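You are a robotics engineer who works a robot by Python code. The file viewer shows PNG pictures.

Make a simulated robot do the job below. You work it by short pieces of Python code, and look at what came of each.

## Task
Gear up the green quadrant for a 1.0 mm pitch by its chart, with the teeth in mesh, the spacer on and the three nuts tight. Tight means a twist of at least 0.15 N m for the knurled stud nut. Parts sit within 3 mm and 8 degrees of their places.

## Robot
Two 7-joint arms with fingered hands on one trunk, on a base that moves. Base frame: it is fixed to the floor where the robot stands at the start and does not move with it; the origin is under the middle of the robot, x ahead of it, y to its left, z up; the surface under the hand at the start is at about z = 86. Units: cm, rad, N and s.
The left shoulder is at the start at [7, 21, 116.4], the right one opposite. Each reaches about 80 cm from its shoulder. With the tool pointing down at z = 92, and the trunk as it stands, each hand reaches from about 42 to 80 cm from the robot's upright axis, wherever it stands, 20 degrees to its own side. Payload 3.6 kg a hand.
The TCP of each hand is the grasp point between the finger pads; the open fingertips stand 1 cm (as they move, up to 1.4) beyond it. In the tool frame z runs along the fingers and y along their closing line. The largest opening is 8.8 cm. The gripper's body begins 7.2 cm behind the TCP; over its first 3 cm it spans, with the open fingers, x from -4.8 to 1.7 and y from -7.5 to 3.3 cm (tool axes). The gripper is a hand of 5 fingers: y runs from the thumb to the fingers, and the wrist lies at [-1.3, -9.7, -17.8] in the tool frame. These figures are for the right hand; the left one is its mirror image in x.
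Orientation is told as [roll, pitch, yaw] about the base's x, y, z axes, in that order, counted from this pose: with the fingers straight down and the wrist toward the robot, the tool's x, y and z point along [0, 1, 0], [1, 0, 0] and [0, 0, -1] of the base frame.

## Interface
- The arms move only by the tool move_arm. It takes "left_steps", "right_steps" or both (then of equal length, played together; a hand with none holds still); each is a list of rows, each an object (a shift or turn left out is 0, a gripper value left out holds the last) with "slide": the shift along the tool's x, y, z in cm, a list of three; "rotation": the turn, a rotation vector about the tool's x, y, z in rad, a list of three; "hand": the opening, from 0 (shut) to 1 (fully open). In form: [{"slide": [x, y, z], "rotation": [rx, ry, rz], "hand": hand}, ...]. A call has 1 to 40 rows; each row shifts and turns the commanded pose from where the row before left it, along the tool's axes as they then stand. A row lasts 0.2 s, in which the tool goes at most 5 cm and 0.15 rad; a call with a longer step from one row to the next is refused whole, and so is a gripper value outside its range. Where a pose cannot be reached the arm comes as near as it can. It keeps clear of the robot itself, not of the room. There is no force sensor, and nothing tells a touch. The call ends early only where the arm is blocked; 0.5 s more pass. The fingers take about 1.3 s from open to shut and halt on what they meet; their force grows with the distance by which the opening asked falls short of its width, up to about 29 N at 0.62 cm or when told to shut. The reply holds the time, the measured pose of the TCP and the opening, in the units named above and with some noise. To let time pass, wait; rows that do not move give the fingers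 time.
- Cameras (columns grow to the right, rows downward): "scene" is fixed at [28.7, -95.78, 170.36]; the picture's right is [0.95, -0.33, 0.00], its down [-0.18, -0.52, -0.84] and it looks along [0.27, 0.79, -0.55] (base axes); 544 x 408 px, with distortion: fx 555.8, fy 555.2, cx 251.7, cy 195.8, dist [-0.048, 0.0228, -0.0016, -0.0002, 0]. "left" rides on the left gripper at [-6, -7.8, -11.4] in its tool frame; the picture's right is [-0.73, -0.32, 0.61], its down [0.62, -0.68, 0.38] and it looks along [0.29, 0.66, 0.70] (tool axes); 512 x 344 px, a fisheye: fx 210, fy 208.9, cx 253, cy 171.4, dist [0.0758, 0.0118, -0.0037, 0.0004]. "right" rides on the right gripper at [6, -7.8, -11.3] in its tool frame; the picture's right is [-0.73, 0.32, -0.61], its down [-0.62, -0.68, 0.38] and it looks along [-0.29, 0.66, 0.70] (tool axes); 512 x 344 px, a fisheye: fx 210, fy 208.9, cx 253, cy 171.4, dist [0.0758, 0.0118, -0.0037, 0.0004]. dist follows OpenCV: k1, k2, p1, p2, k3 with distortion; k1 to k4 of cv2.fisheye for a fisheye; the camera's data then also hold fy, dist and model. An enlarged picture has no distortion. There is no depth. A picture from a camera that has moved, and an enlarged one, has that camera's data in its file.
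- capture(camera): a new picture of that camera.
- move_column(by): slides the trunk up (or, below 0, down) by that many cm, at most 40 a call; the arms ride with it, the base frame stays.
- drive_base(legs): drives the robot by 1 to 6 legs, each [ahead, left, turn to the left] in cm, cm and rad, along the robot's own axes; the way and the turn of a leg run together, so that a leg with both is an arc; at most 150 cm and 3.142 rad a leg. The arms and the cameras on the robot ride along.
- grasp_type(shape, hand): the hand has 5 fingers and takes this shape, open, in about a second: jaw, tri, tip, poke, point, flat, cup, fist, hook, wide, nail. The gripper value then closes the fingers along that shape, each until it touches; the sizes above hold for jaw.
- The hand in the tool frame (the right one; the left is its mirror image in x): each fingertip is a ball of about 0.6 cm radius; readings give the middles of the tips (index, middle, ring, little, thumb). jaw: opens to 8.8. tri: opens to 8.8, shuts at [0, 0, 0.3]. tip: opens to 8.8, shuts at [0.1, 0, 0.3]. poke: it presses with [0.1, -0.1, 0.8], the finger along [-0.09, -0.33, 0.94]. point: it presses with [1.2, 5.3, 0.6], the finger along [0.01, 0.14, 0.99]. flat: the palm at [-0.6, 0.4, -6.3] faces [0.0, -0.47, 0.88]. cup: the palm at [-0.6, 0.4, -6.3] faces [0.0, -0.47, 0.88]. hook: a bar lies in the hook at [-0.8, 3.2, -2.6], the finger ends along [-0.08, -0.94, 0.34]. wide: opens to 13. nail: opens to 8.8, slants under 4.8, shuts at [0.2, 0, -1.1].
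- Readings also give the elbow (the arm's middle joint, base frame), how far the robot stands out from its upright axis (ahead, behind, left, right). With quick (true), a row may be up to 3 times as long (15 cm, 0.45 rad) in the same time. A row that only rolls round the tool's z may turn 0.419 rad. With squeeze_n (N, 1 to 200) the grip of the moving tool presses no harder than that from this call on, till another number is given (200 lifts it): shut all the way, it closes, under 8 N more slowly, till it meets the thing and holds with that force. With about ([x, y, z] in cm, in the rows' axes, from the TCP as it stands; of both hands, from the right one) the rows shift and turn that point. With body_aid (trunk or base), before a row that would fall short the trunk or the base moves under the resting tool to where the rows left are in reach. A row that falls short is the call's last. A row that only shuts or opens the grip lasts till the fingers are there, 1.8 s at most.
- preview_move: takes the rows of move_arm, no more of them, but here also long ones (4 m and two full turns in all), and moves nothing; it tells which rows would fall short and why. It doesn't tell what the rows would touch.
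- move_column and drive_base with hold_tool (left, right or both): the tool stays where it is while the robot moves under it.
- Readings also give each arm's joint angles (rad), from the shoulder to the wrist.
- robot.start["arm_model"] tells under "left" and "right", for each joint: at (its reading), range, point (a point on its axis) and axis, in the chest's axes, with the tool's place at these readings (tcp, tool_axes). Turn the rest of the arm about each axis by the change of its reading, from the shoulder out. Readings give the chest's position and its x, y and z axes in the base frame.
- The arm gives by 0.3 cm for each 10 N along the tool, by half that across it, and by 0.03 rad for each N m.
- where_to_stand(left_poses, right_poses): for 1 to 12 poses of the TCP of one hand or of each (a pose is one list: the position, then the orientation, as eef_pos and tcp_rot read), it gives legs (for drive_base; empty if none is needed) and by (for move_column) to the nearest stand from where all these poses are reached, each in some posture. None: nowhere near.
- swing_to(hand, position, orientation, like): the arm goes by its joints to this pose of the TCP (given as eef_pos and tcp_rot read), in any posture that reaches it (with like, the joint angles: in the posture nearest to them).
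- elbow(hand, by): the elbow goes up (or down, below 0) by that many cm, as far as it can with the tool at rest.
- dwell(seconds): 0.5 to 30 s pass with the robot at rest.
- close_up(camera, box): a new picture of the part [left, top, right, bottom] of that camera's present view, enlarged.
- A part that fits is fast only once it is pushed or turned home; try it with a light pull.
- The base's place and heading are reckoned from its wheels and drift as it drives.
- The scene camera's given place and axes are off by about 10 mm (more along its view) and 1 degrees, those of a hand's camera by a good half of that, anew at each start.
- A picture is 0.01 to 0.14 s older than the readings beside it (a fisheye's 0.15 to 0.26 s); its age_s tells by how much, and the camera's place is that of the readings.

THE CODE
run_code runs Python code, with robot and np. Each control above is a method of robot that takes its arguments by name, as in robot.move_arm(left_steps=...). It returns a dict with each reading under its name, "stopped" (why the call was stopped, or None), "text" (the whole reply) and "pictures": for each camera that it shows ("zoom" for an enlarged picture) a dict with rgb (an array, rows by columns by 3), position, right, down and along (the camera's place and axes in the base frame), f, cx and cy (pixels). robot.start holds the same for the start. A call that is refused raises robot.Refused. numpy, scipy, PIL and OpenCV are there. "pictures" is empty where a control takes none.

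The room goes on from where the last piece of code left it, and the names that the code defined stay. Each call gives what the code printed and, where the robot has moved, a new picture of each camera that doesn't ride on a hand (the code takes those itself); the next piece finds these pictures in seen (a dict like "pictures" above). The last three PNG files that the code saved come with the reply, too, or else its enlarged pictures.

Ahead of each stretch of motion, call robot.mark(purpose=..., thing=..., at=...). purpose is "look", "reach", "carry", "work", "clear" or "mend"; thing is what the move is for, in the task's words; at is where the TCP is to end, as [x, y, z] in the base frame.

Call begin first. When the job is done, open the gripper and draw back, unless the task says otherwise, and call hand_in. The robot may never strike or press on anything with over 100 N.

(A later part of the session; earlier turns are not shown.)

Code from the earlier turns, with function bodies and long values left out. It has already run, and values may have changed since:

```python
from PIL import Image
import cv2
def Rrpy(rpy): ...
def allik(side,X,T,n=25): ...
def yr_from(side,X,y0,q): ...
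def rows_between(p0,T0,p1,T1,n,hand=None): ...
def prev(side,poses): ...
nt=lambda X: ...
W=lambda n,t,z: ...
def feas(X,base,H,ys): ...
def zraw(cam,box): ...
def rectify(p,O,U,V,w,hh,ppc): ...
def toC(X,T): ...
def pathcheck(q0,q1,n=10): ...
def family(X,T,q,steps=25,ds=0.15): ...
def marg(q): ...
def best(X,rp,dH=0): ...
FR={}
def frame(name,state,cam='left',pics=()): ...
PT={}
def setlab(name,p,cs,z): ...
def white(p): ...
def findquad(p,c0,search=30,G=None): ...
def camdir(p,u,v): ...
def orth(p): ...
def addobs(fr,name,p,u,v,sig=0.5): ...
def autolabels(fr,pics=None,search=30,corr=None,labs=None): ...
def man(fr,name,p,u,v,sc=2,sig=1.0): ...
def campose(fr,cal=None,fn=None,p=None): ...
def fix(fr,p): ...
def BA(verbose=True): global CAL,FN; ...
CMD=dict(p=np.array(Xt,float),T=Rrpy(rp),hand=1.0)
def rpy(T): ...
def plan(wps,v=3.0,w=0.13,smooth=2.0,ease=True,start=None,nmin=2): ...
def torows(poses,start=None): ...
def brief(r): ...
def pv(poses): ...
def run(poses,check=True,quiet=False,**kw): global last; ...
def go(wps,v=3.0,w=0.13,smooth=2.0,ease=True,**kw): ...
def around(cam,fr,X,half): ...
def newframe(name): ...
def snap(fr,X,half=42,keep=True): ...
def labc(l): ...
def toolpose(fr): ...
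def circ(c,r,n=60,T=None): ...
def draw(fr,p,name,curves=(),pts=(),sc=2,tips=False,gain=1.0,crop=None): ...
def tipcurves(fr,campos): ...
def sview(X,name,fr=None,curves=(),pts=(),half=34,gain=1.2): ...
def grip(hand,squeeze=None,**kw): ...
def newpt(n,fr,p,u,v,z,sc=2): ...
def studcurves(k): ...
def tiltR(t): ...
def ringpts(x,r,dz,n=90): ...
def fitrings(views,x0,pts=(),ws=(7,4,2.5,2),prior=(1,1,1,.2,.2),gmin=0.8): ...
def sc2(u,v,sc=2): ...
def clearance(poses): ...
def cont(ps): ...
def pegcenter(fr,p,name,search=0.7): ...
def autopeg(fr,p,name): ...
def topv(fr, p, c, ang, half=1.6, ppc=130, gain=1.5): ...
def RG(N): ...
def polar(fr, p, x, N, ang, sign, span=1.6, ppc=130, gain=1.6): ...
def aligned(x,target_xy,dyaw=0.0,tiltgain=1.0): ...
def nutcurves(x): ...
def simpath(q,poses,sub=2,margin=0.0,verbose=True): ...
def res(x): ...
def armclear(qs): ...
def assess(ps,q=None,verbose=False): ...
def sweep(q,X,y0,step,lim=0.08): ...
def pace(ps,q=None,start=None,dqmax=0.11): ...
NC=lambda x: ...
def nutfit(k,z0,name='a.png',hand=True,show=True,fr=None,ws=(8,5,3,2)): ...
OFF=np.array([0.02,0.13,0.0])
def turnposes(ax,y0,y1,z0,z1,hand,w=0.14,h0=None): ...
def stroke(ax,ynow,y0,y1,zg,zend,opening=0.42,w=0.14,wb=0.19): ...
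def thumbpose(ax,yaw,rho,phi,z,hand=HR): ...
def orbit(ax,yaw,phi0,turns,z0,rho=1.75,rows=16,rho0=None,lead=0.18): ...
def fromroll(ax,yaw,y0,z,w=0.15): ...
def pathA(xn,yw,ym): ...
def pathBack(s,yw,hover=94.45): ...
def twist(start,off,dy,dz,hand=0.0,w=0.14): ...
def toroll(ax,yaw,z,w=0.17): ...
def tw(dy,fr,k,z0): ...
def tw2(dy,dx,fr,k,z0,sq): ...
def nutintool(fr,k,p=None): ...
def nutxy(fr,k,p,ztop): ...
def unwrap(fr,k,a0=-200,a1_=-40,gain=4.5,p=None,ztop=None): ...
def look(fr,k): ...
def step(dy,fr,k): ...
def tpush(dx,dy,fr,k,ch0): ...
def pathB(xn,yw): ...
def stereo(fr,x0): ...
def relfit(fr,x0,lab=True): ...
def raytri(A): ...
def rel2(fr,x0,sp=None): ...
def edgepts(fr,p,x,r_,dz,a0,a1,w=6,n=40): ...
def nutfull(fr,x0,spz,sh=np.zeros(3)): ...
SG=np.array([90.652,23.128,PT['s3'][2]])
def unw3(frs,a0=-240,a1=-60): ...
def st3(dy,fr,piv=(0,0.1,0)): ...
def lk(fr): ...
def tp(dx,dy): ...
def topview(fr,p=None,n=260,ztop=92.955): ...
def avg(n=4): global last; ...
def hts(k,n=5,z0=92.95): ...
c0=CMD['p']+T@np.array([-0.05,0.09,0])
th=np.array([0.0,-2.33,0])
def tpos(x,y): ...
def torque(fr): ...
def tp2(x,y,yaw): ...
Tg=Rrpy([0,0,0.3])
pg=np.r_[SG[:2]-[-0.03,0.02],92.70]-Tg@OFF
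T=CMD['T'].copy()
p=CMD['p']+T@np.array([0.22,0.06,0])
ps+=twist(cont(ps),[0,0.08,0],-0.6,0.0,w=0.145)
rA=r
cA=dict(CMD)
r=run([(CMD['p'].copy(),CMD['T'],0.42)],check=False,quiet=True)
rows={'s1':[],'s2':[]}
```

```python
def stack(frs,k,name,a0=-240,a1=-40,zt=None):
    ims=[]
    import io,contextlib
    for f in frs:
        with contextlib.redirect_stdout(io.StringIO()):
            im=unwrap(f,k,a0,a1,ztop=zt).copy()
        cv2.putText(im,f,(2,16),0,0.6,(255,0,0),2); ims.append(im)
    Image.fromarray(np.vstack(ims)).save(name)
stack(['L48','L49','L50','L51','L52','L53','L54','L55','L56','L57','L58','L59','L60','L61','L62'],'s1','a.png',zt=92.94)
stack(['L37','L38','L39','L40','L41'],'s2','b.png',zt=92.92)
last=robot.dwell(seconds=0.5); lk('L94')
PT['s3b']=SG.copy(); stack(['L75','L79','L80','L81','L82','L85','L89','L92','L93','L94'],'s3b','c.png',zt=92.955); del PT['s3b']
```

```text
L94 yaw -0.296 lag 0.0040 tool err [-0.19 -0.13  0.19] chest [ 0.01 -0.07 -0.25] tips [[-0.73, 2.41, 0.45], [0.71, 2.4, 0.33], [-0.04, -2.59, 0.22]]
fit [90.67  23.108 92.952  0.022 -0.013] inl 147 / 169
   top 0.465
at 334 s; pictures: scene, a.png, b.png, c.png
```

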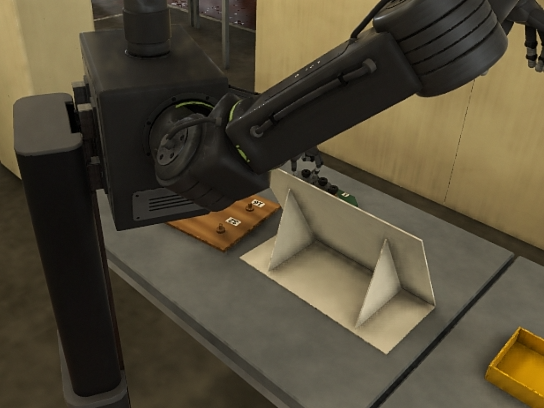

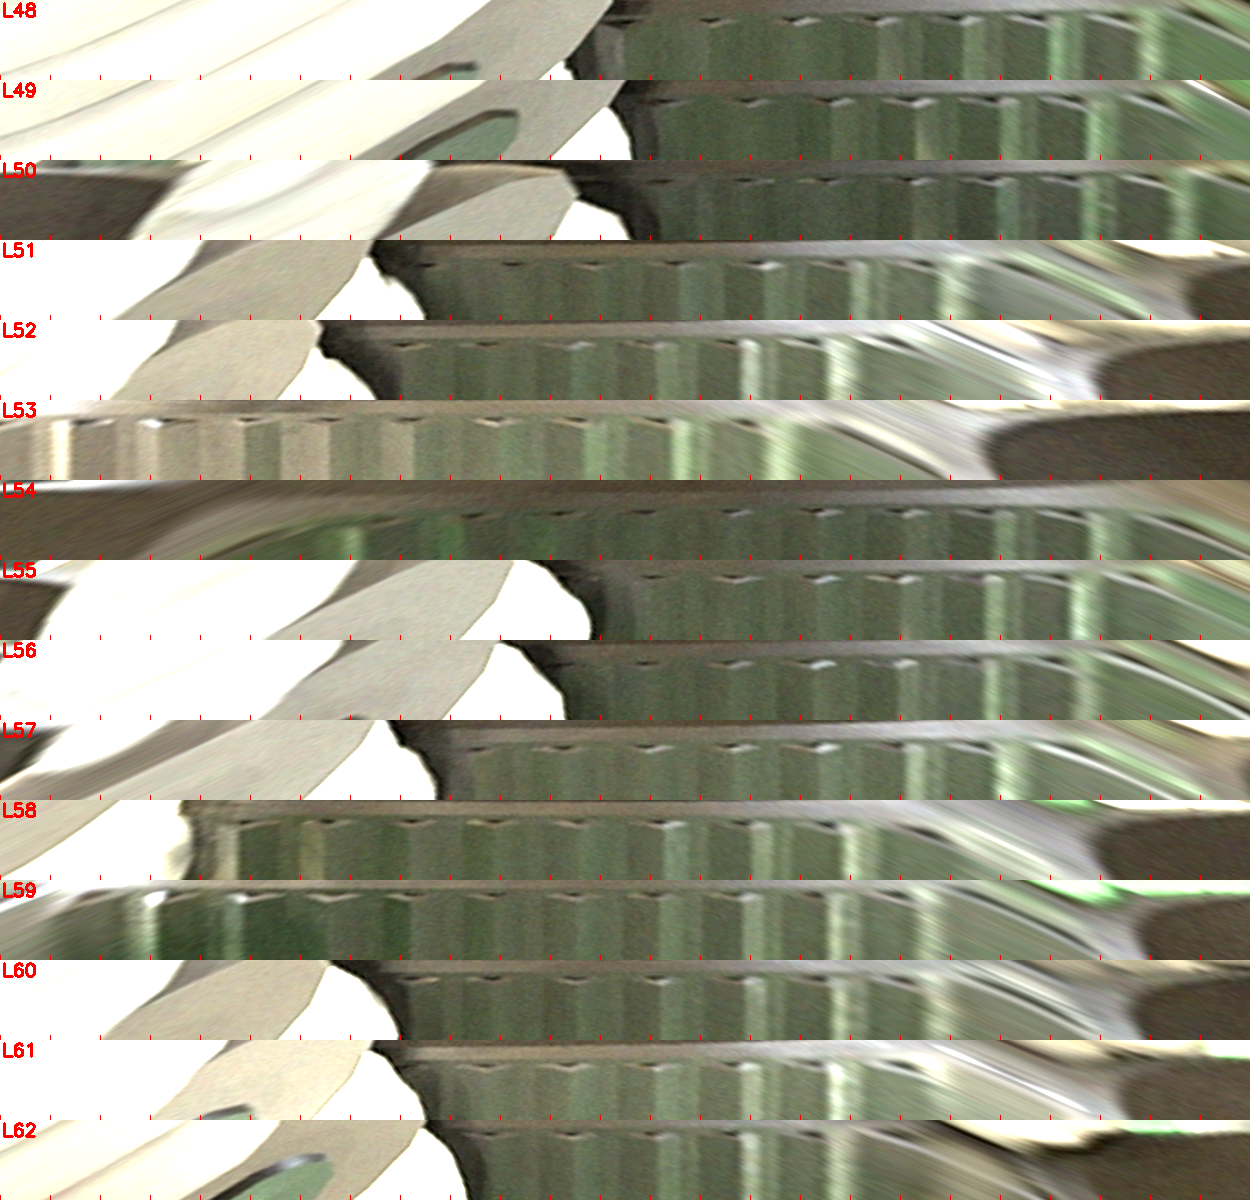

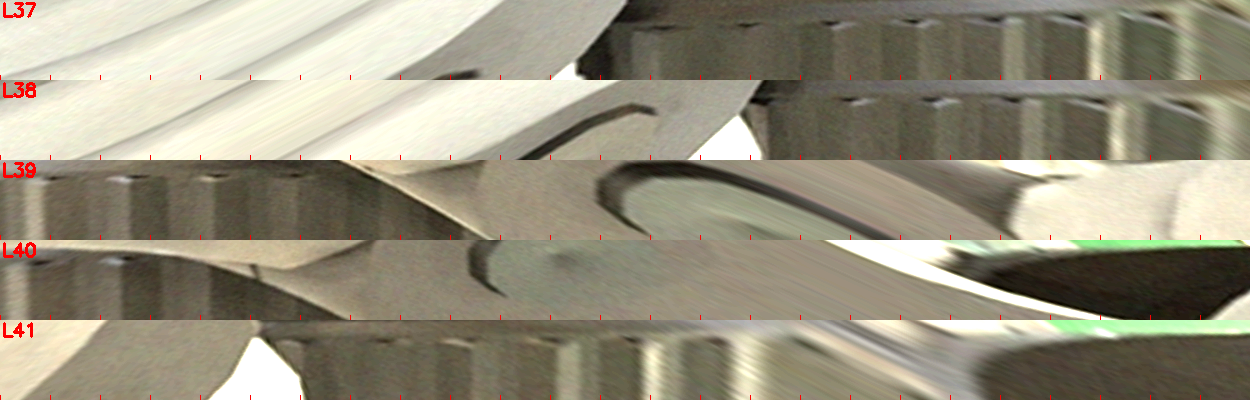

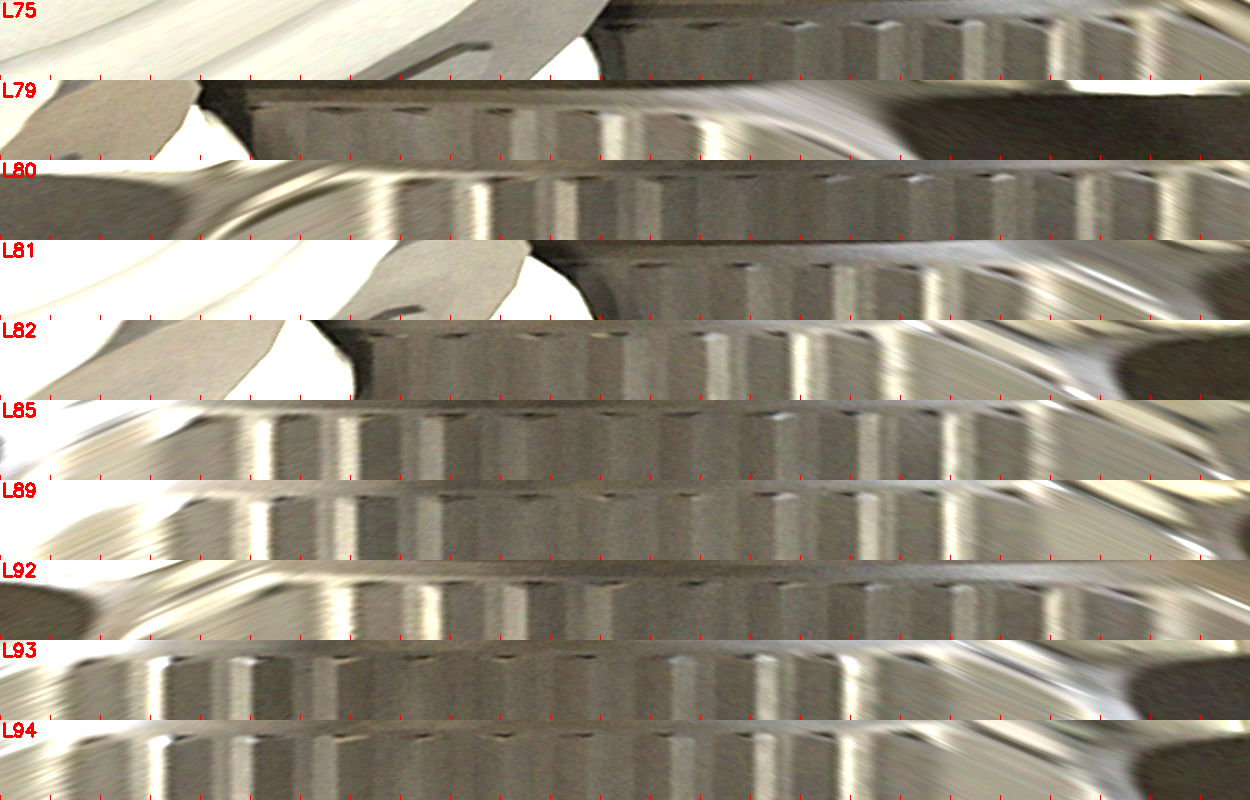

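```python
N2=PT['s2']+[0.03,0.02,0]; N1=PT['s1']+[0.01,0.02,0]
Tg=Rrpy([0,0,0.3]); pg=np.r_[N2[:2],92.70]-Tg@OFF
p0=CMD['p'].copy()
ps=plan([(p0+[0,0,1.9],-0.2,0.42),(pg+[0,0,1.9],0.27,0.42),(pg,0.3,0.42)],v=1.3,w=0.11,smooth=0.7)
assess(ps)
for p,T_,h in ps:
    tips=[p+T_@np.array(t) for t in ([-0.7,2.45,0.35],[0.7,2.45,0.35],[0,-2.55,0.25])]
    d=min(np.hypot(max(0,np.linalg.norm(t[:2]-n[:2])-1.26),max(0,t[2]-92.96))-0.6 for t in tips for n in (N1,N2,SG))
    print(p.round(2),round(rpy(T_)[2],2),'clear %.2f'%d)
```

```text
n 10 hand (np.float64(11.4), 9, 8) arm (10.8, 9, 1, 0.71) max dq 0.23@2 margin 0.55@7 end [ 0.47  0.79 -0.72  1.33  0.45 -0.84  0.81] [ 56.  22. 119.]
[90.56 23.33 93.27] -0.27 clear 0.51
[90.6  23.22 94.29] -0.21 clear 0.95
[90.95 22.47 94.6 ] -0.13 clear 1.11
[91.42 21.44 94.6 ] -0.04 clear 1.18
[91.9  20.41 94.6 ] 0.04 clear 1.09
[92.37 19.37 94.6 ] 0.13 clear 0.91
[92.85 18.34 94.6 ] 0.21 clear 0.98
[93.13 17.73 94.14] 0.28 clear 0.82
[93.15 17.68 93.09] 0.29 clear 0.56
[93.15 17.68 92.7 ] 0.3 clear 0.56
at 334 s; pictures: none, as the robot has not moved
```

```python
robot.mark(purpose='reach',thing='nut on stud 2, to check it is tight',at=list(pg.round(2)))
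r=run(ps)
last=robot.dwell(seconds=0.5)
def lk2(fr,k,zt):
    r=last
    print(fr,'yaw %.3f lag %.4f'%(r['left_tcp_rot'][2],r['left_tcp_rot'][2]-rpy(CMD['T'])[2]),'tool err',(CMD['T'].T@(np.array(r['left_eef_pos'])-CMD['p'])).round(2),'tips',[r['left_fingertips'][i] for i in (0,1,4)])
    newframe(fr); FR[fr]['nut']=snap(fr,PT[k],42,keep=False)
    c=nutxy(fr,k,FR[fr]['nut'],zt); X,T=toolpose(fr); o=T.T@(c-X); print('nut in tool',o.round(2)); return o
o2=lk2('L95','s2',92.93)
stack(['L38','L41','L95'],'s2','b.png',zt=92.93)
draw('L95',FR['L95']['nut'],'a.png',[],sc=1,gain=2.4,tips=True)
```

```text
t 337.1 stop None pos [93.19, 17.64, 92.82] err [ 0.04 -0.04  0.12] rot [-0.002, 0.005, 0.299] w 3.78 
 q [0.473, 0.81, -0.735, 1.354, 0.463, -0.846, 0.831] elb [55.8, 22.14, 118.88] chest [37.13, -19.58, 138.1] 
 tips [[-0.73, 2.41, 0.45], [0.71, 2.4, 0.33], [-0.04, -2.59, 0.22]]
L95 yaw 0.299 lag -0.0010 tool err [-0.05  0.02 -0.12] tips [[-0.73, 2.41, 0.45], [0.71, 2.4, 0.33], [-0.04, -2.59, 0.22]]
nut in tool [ 0.15  0.23 -0.11]
at 338 s; pictures: scene, b.png, a.png
```

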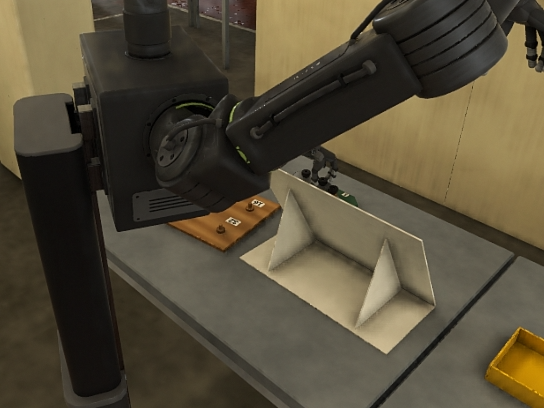

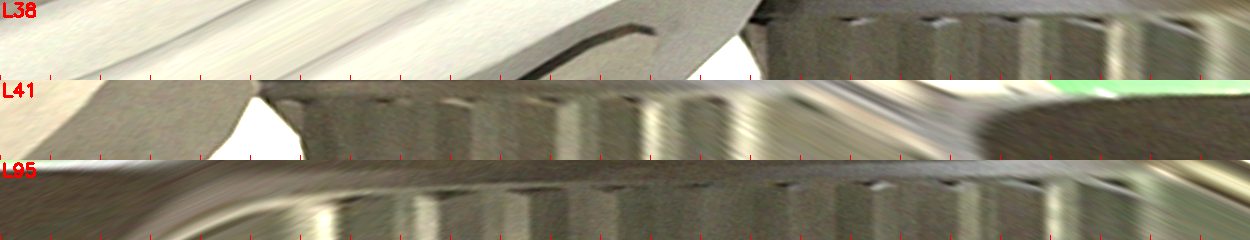

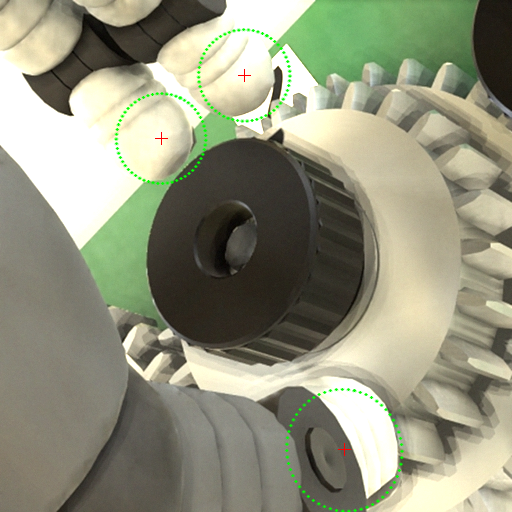

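```python
def firm(dx,dy,name):
    T=CMD['T'].copy(); p=CMD['p']+T@np.array([dx,dy,0.05])
    ps=[(p,T,0.33),(p,T,0.0)]
    ps+=twist(cont(ps),[0,0.08,0],-0.6,0.0,w=0.145)
    assess(ps)
    robot.mark(purpose='work',thing=name,at=list(ps[-1][0].round(2)))
    rA=run(ps,squeeze_n=22,check=False,quiet=True); cA=dict(CMD)
    print('end of twist: err',(cA['T'].T@(np.array(rA['left_eef_pos'])-cA['p'])).round(2),'yaw lag %.4f'%(rA['left_tcp_rot'][2]-rpy(cA['T'])[2]),[rA['left_fingertips'][i] for i in (0,1,4)],rA['left_gripper_width'],rA['stopped'])
    if rA['left_gripper_width']>1.2 and not rA['stopped']:
        run([(CMD['p'].copy(),CMD['T'],0.42)],check=False,quiet=True)
    else: print('NOT OPENED')
firm(0.05,0.06,'firm twist of the nut on stud 2')
o2=lk2('L96','s2',92.93)
stack(['L41','L95','L96'],'s2','b.png',zt=92.93)
draw('L96',FR['L96']['nut'],'a.png',[],sc=1,gain=2.4,tips=True); hts('s2')
```

```text
n 8 hand (np.float64(10.4), 5, 0) arm (11.0, 1, 1, 0.71) max dq 0.27@6 margin 0.58@0 end [ 0.61  0.88 -0.92  1.16  1.26 -0.58 -0.24] [ 57.  24. 122.]
end of twist: err [ 0.03 -0.09 -0.06] yaw lag 0.0060 [[-0.71, 1.67, 0.26], [0.93, 1.21, 0.22], [-0.62, -1.31, 0.12]] 1.88 None
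L96 yaw -0.296 lag 0.0040 tool err [-0.18 -0.08 -0.07] tips [[-0.63, 2.33, 0.33], [0.66, 2.32, 0.24], [-0.09, -2.49, 0.27]]
nut in tool [ 0.06  0.27 -0.21]
s2 [0.431 0.431 0.431 0.431 0.432] [93.27  17.717 92.914  0.026 -0.018]
at 342 s; pictures: scene, b.png, a.png
```

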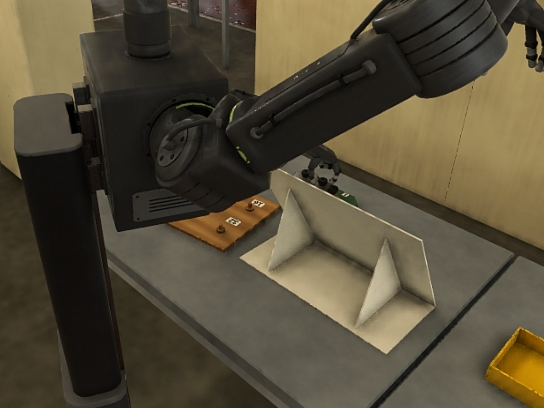

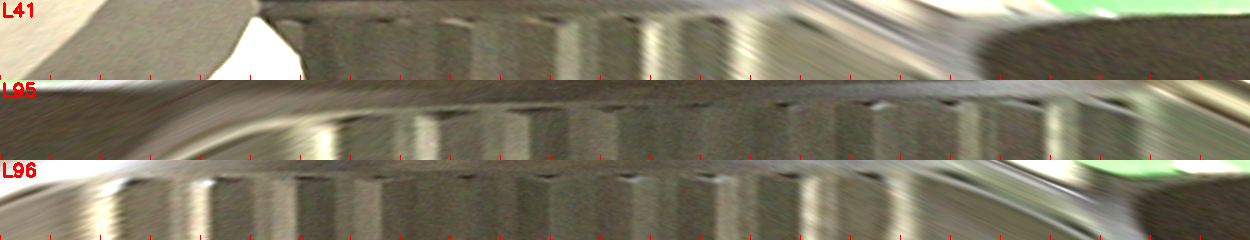

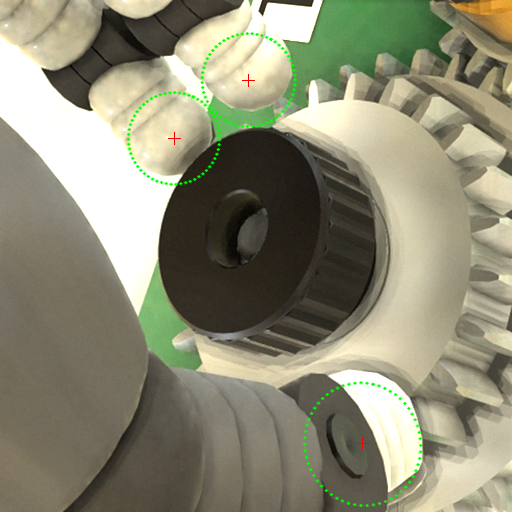

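```python
Tg=Rrpy([0,0,0.3]); pg=np.r_[N1[:2],92.68]-Tg@OFF
p0=CMD['p'].copy()
ps=plan([(p0+[0,0,2.0],-0.2,0.42),(pg+[0,0,2.0],0.27,0.42),(pg,0.3,0.42)],v=1.25,w=0.11,smooth=0.7)
assess(ps)
cl=[]
for p,T_,h in ps:
    tips=[p+T_@np.array(t) for t in ([-0.7,2.35,0.35],[0.7,2.35,0.35],[0,-2.5,0.25])]
    cl.append(min(np.hypot(max(0,np.linalg.norm(t[:2]-n[:2])-1.26),max(0,t[2]-92.96))-0.6 for t in tips for n in (N1,N2,SG)))
print(np.round(cl,2))
if min(cl)>0.35:
    robot.mark(purpose='reach',thing='nut on stud 1, to check it is tight',at=list(pg.round(2)))
    r=run(ps)
    last=robot.dwell(seconds=0.5)
    o1=lk2('L97','s1',92.94)
    stack(['L54','L59','L62','L97'],'s1','b.png',zt=92.94)
    draw('L97',FR['L97']['nut'],'a.png',[],sc=1,gain=2.4,tips=True)
```

```text
n 9 hand (np.float64(9.9), 8, 8) arm (8.0, 8, 1, 0.57) max dq 0.24@2 margin 0.48@6 end [ 0.51  0.72 -0.79  1.36  0.37 -0.92  0.92] [ 58.  20. 118.]
[0.5  0.92 1.25 1.39 1.14 1.09 0.79 0.46 0.46]
t 344.0 stop None pos [93.99, 12.85, 92.76] err [-0.03 -0.08  0.08] rot [0.001, 0.003, 0.302] w 3.73 
 q [0.515, 0.74, -0.801, 1.389, 0.372, -0.927, 0.939] elb [57.4, 20.52, 118.0] chest [37.07, -19.59, 138.14] 
 tips [[-0.63, 2.33, 0.33], [0.66, 2.32, 0.24], [0.02, -2.53, 0.29]]
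L97 yaw 0.302 lag 0.0020 tool err [-0.08 -0.05 -0.08] tips [[-0.63, 2.33, 0.33], [0.66, 2.32, 0.24], [0.02, -2.53, 0.29]]
nut in tool [ 0.17  0.14 -0.18]
at 344 s; pictures: scene, b.png, a.png
```

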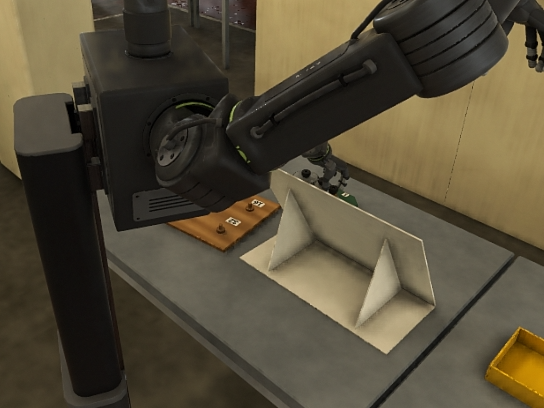

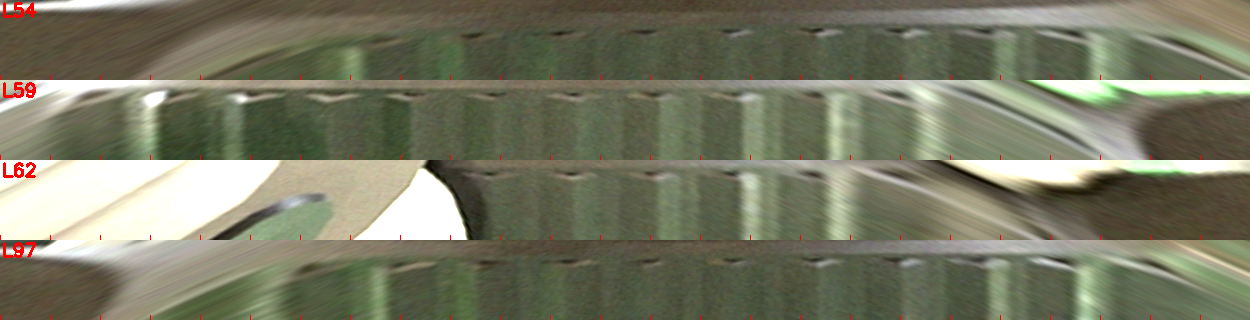

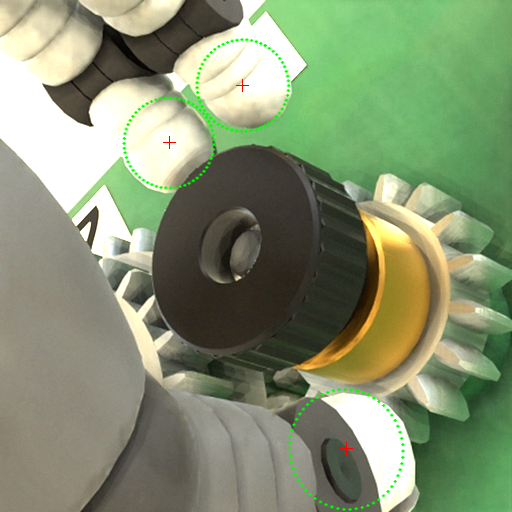

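```python
firm(0.09,0.02,'firm twist of the nut on stud 1')
o1=lk2('L98','s1',92.94)
stack(['L59','L97','L98'],'s1','b.png',zt=92.94)
draw('L98',FR['L98']['nut'],'a.png',[],sc=1,gain=2.4,tips=True); hts('s1')
```

```text
n 8 hand (np.float64(9.2), 7, 0) arm (8.1, 0, 1, 0.57) max dq 0.23@6 margin 0.50@0 end [ 0.65  0.84 -1.    1.23  1.09 -0.58 -0.  ] [ 59.  23. 121.]
end of twist: err [-0.1   0.02 -0.09] yaw lag 0.0030 [[-0.93, 1.34, 0.31], [0.77, 1.38, 0.32], [-0.67, -1.33, 0.19]] 1.42 None
L98 yaw -0.300 lag -0.0000 tool err [-0.09 -0.18 -0.12] tips [[-0.74, 2.47, 0.29], [0.72, 2.51, 0.28], [-0.13, -2.53, 0.21]]
nut in tool [ 0.04  0.44 -0.19]
s1 [0.459 0.459 0.459 0.459 0.46 ] [94.13  12.971 92.944  0.018 -0.003]
at 349 s; pictures: scene, b.png, a.png
```

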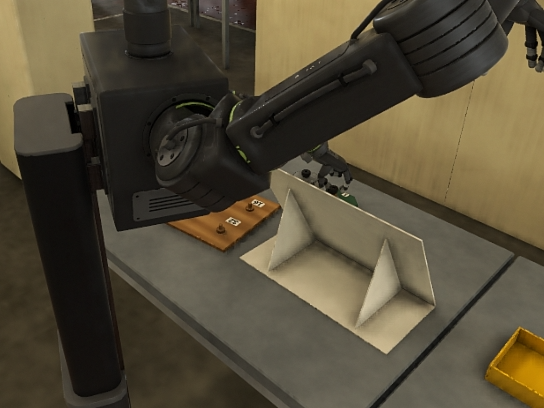

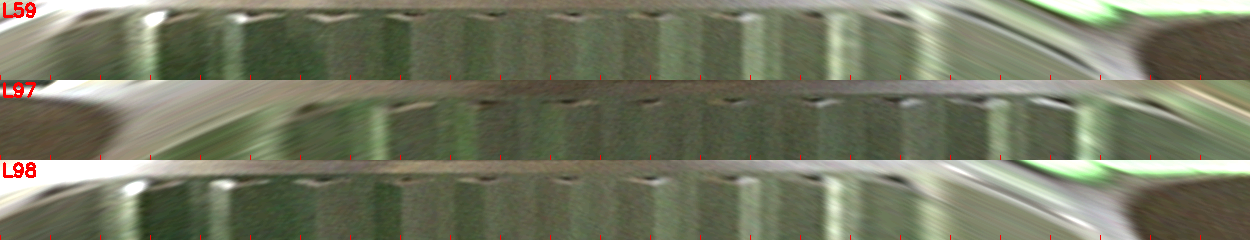

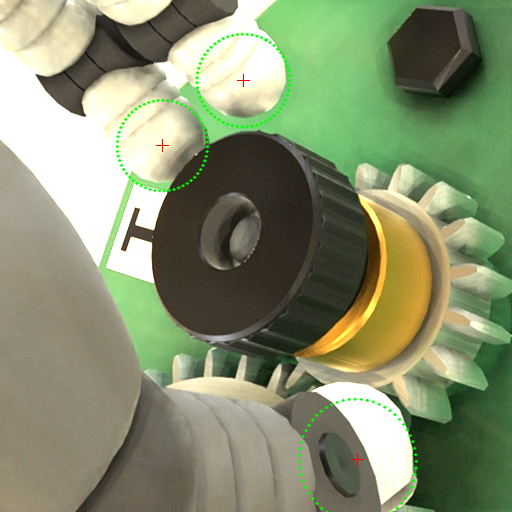

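```python
p0=CMD['p'].copy()
for end in ([82,24,104],[80,25,106],[83,22,103]):
    ps=plan([(p0+[0,0,3.2],-0.28,0.45),(p0+[-1.0,2.5,6.5],-0.2,0.7),(end,0.0,1.0)],v=2.6,w=0.11,smooth=1.2)
    ps=pace(ps); o=assess(ps); print(pv(ps)[:80])
print([p[0].round(1).tolist() for p in ps[:6]])
```

```text
n 11 hand (np.float64(9.7), 0, 0) arm (13.0, 0, 1, 0.57) max dq 0.08@9 margin 0.67@10 end [ 0.38  1.51 -0.87  1.85  0.94 -0.55  0.66] [ 47.  32. 135.]
every row is in reach
n 12 hand (np.float64(9.8), 0, 0) arm (13.0, 0, 1, 0.57) max dq 0.09@9 margin 0.60@11 end [ 0.37  1.63 -0.9   1.92  0.98 -0.49  0.69] [ 46.  32. 138.]
every row is in reach
n 10 hand (np.float64(9.7), 0, 0) arm (13.0, 0, 1, 0.57) max dq 0.09@8 margin 0.67@9 end [ 0.38  1.43 -0.85  1.85  0.86 -0.61  0.71] [ 48.  31. 133.]
every row is in reach
[[94.0, 13.1, 93.8], [93.9, 13.3, 95.9], [93.4, 14.5, 97.7], [92.6, 15.8, 99.2], [90.8, 17.0, 100.0], [89.0, 18.1, 100.7]]
at 349 s; pictures: scene
```

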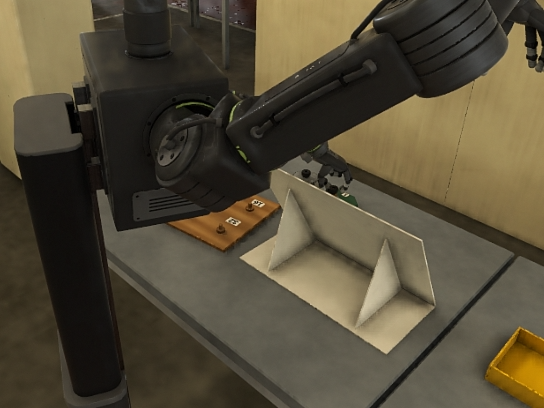

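```python
end=[81,25,106]
ps=pace(plan([(p0+[0,0,3.2],-0.28,0.45),(p0+[-1.0,2.5,6.5],-0.2,0.7),(end,0.0,1.0)],v=2.6,w=0.11,smooth=1.2)); assess(ps)
robot.mark(purpose='clear',thing='draw back from the geared-up quadrant',at=end)
r=run(ps,squeeze_n=200)
last=robot.dwell(seconds=0.5)
newframe('L99')
hp=snap('L99',PT['s2']-[1,0,2.5],62,keep=False)
draw('L99',hp,'a.png',[],sc=2,gain=1.7)
sp=around('scene','S',PT['s2']-[0,0,1],34)
draw('S',sp,'b.png',[],sc=2,gain=1.7)
Image.fromarray(FR['L99']['full']['rgb']).resize((1024,688)).save('c.png')
for k in ('s1','s2','s3'): hts(k,3)
```

```text
n 11 hand (np.float64(9.8), 0, 0) arm (13.1, 0, 1, 0.71) max dq 0.09@9 margin 0.63@10 end [ 0.39  1.59 -0.88  1.89  1.01 -0.52  0.64] [ 46.  32. 137.]
t 351.7 stop None pos [81.09, 24.78, 105.89] err [ 0.09 -0.22 -0.11] rot [0.004, 0.006, -0.003] w 8.44 
 q [0.407, 1.593, -0.894, 1.902, 1.0, -0.531, 0.649] elb [45.87, 31.77, 137.43] chest [37.2, -19.57, 138.12] 
 tips [[-0.8, 4.86, 0.23], [0.72, 5.0, 0.27], [0.05, -5.03, 0.17]]
s1 [0.454 0.455 0.455] [94.127 12.972 92.939  0.019 -0.011]
s2 [0.431 0.43  0.43 ] [93.27  17.717 92.913  0.025 -0.02 ]
s3 [0.462 0.461 0.462] [90.665 23.108 92.948  0.025 -0.017]
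at 352 s; pictures: scene, a.png, b.png, c.png
```

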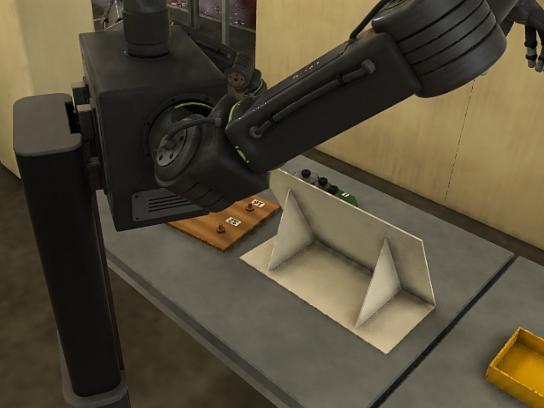

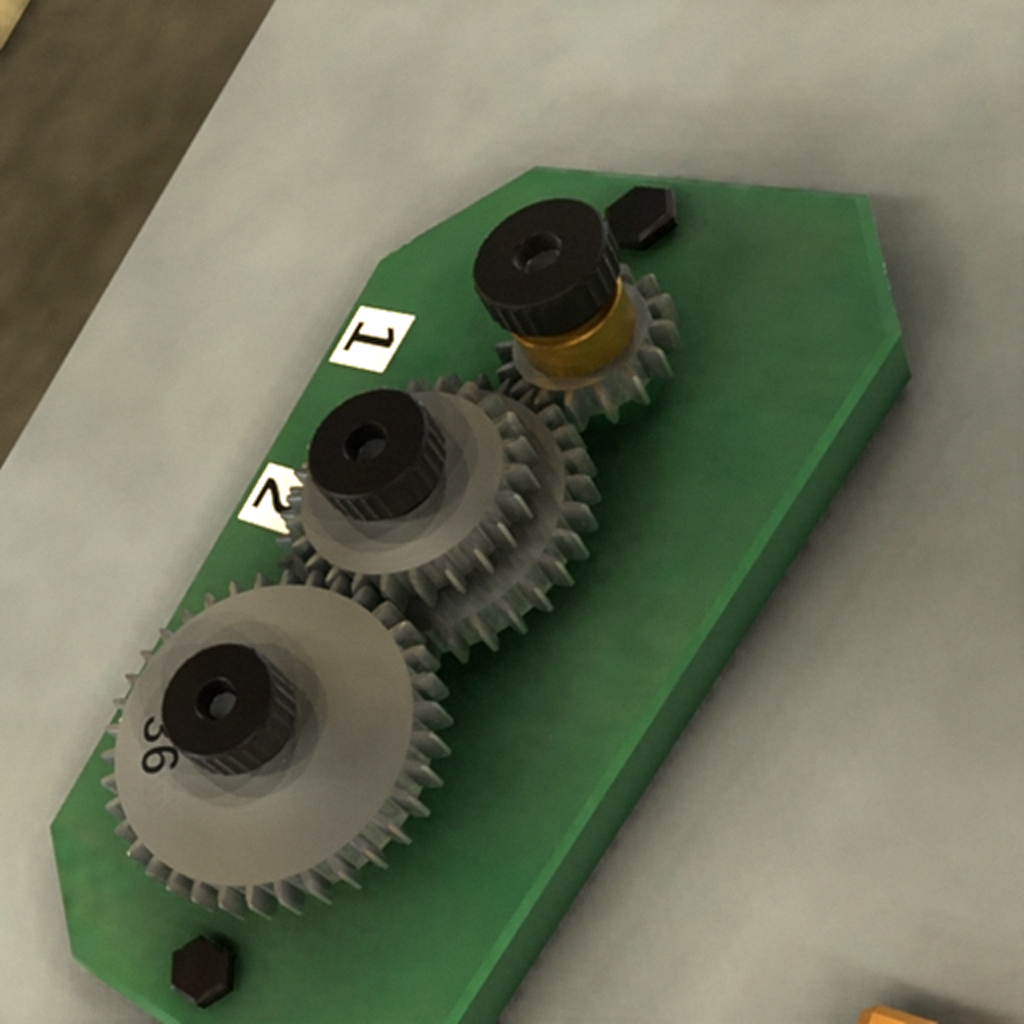

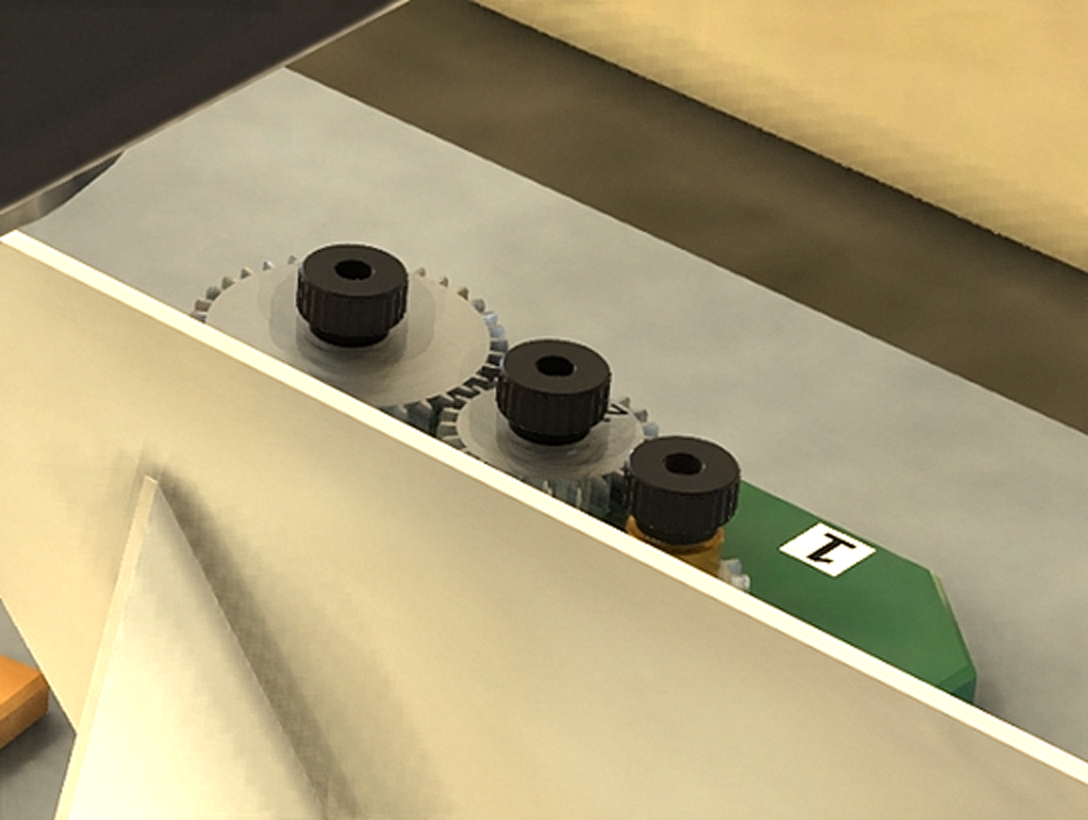

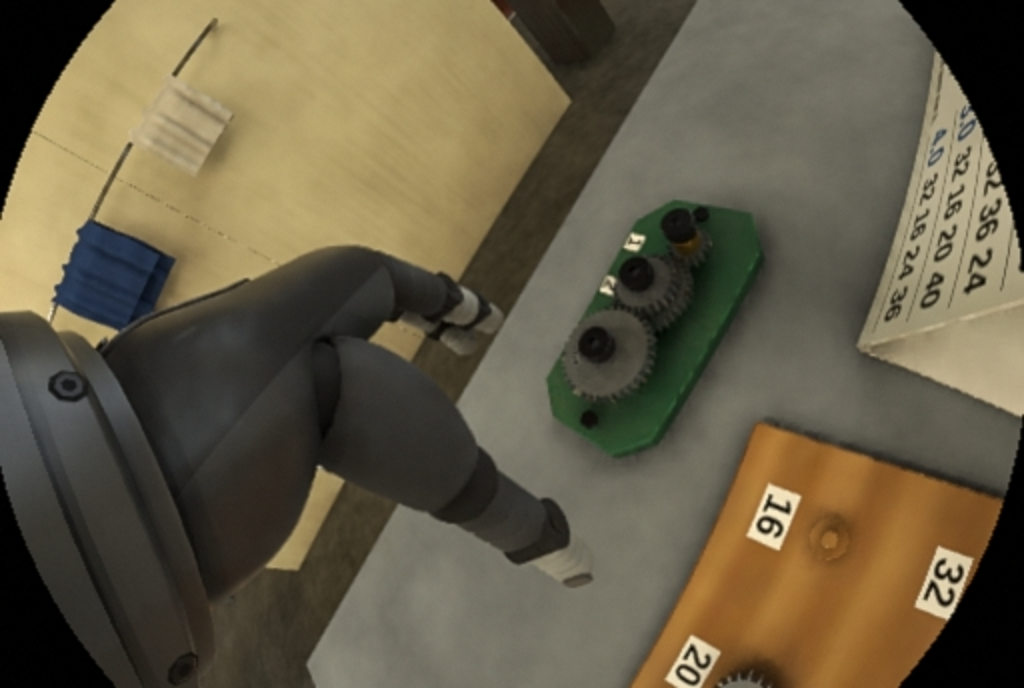

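Request:
hand_in()

```text
Handed in.
```

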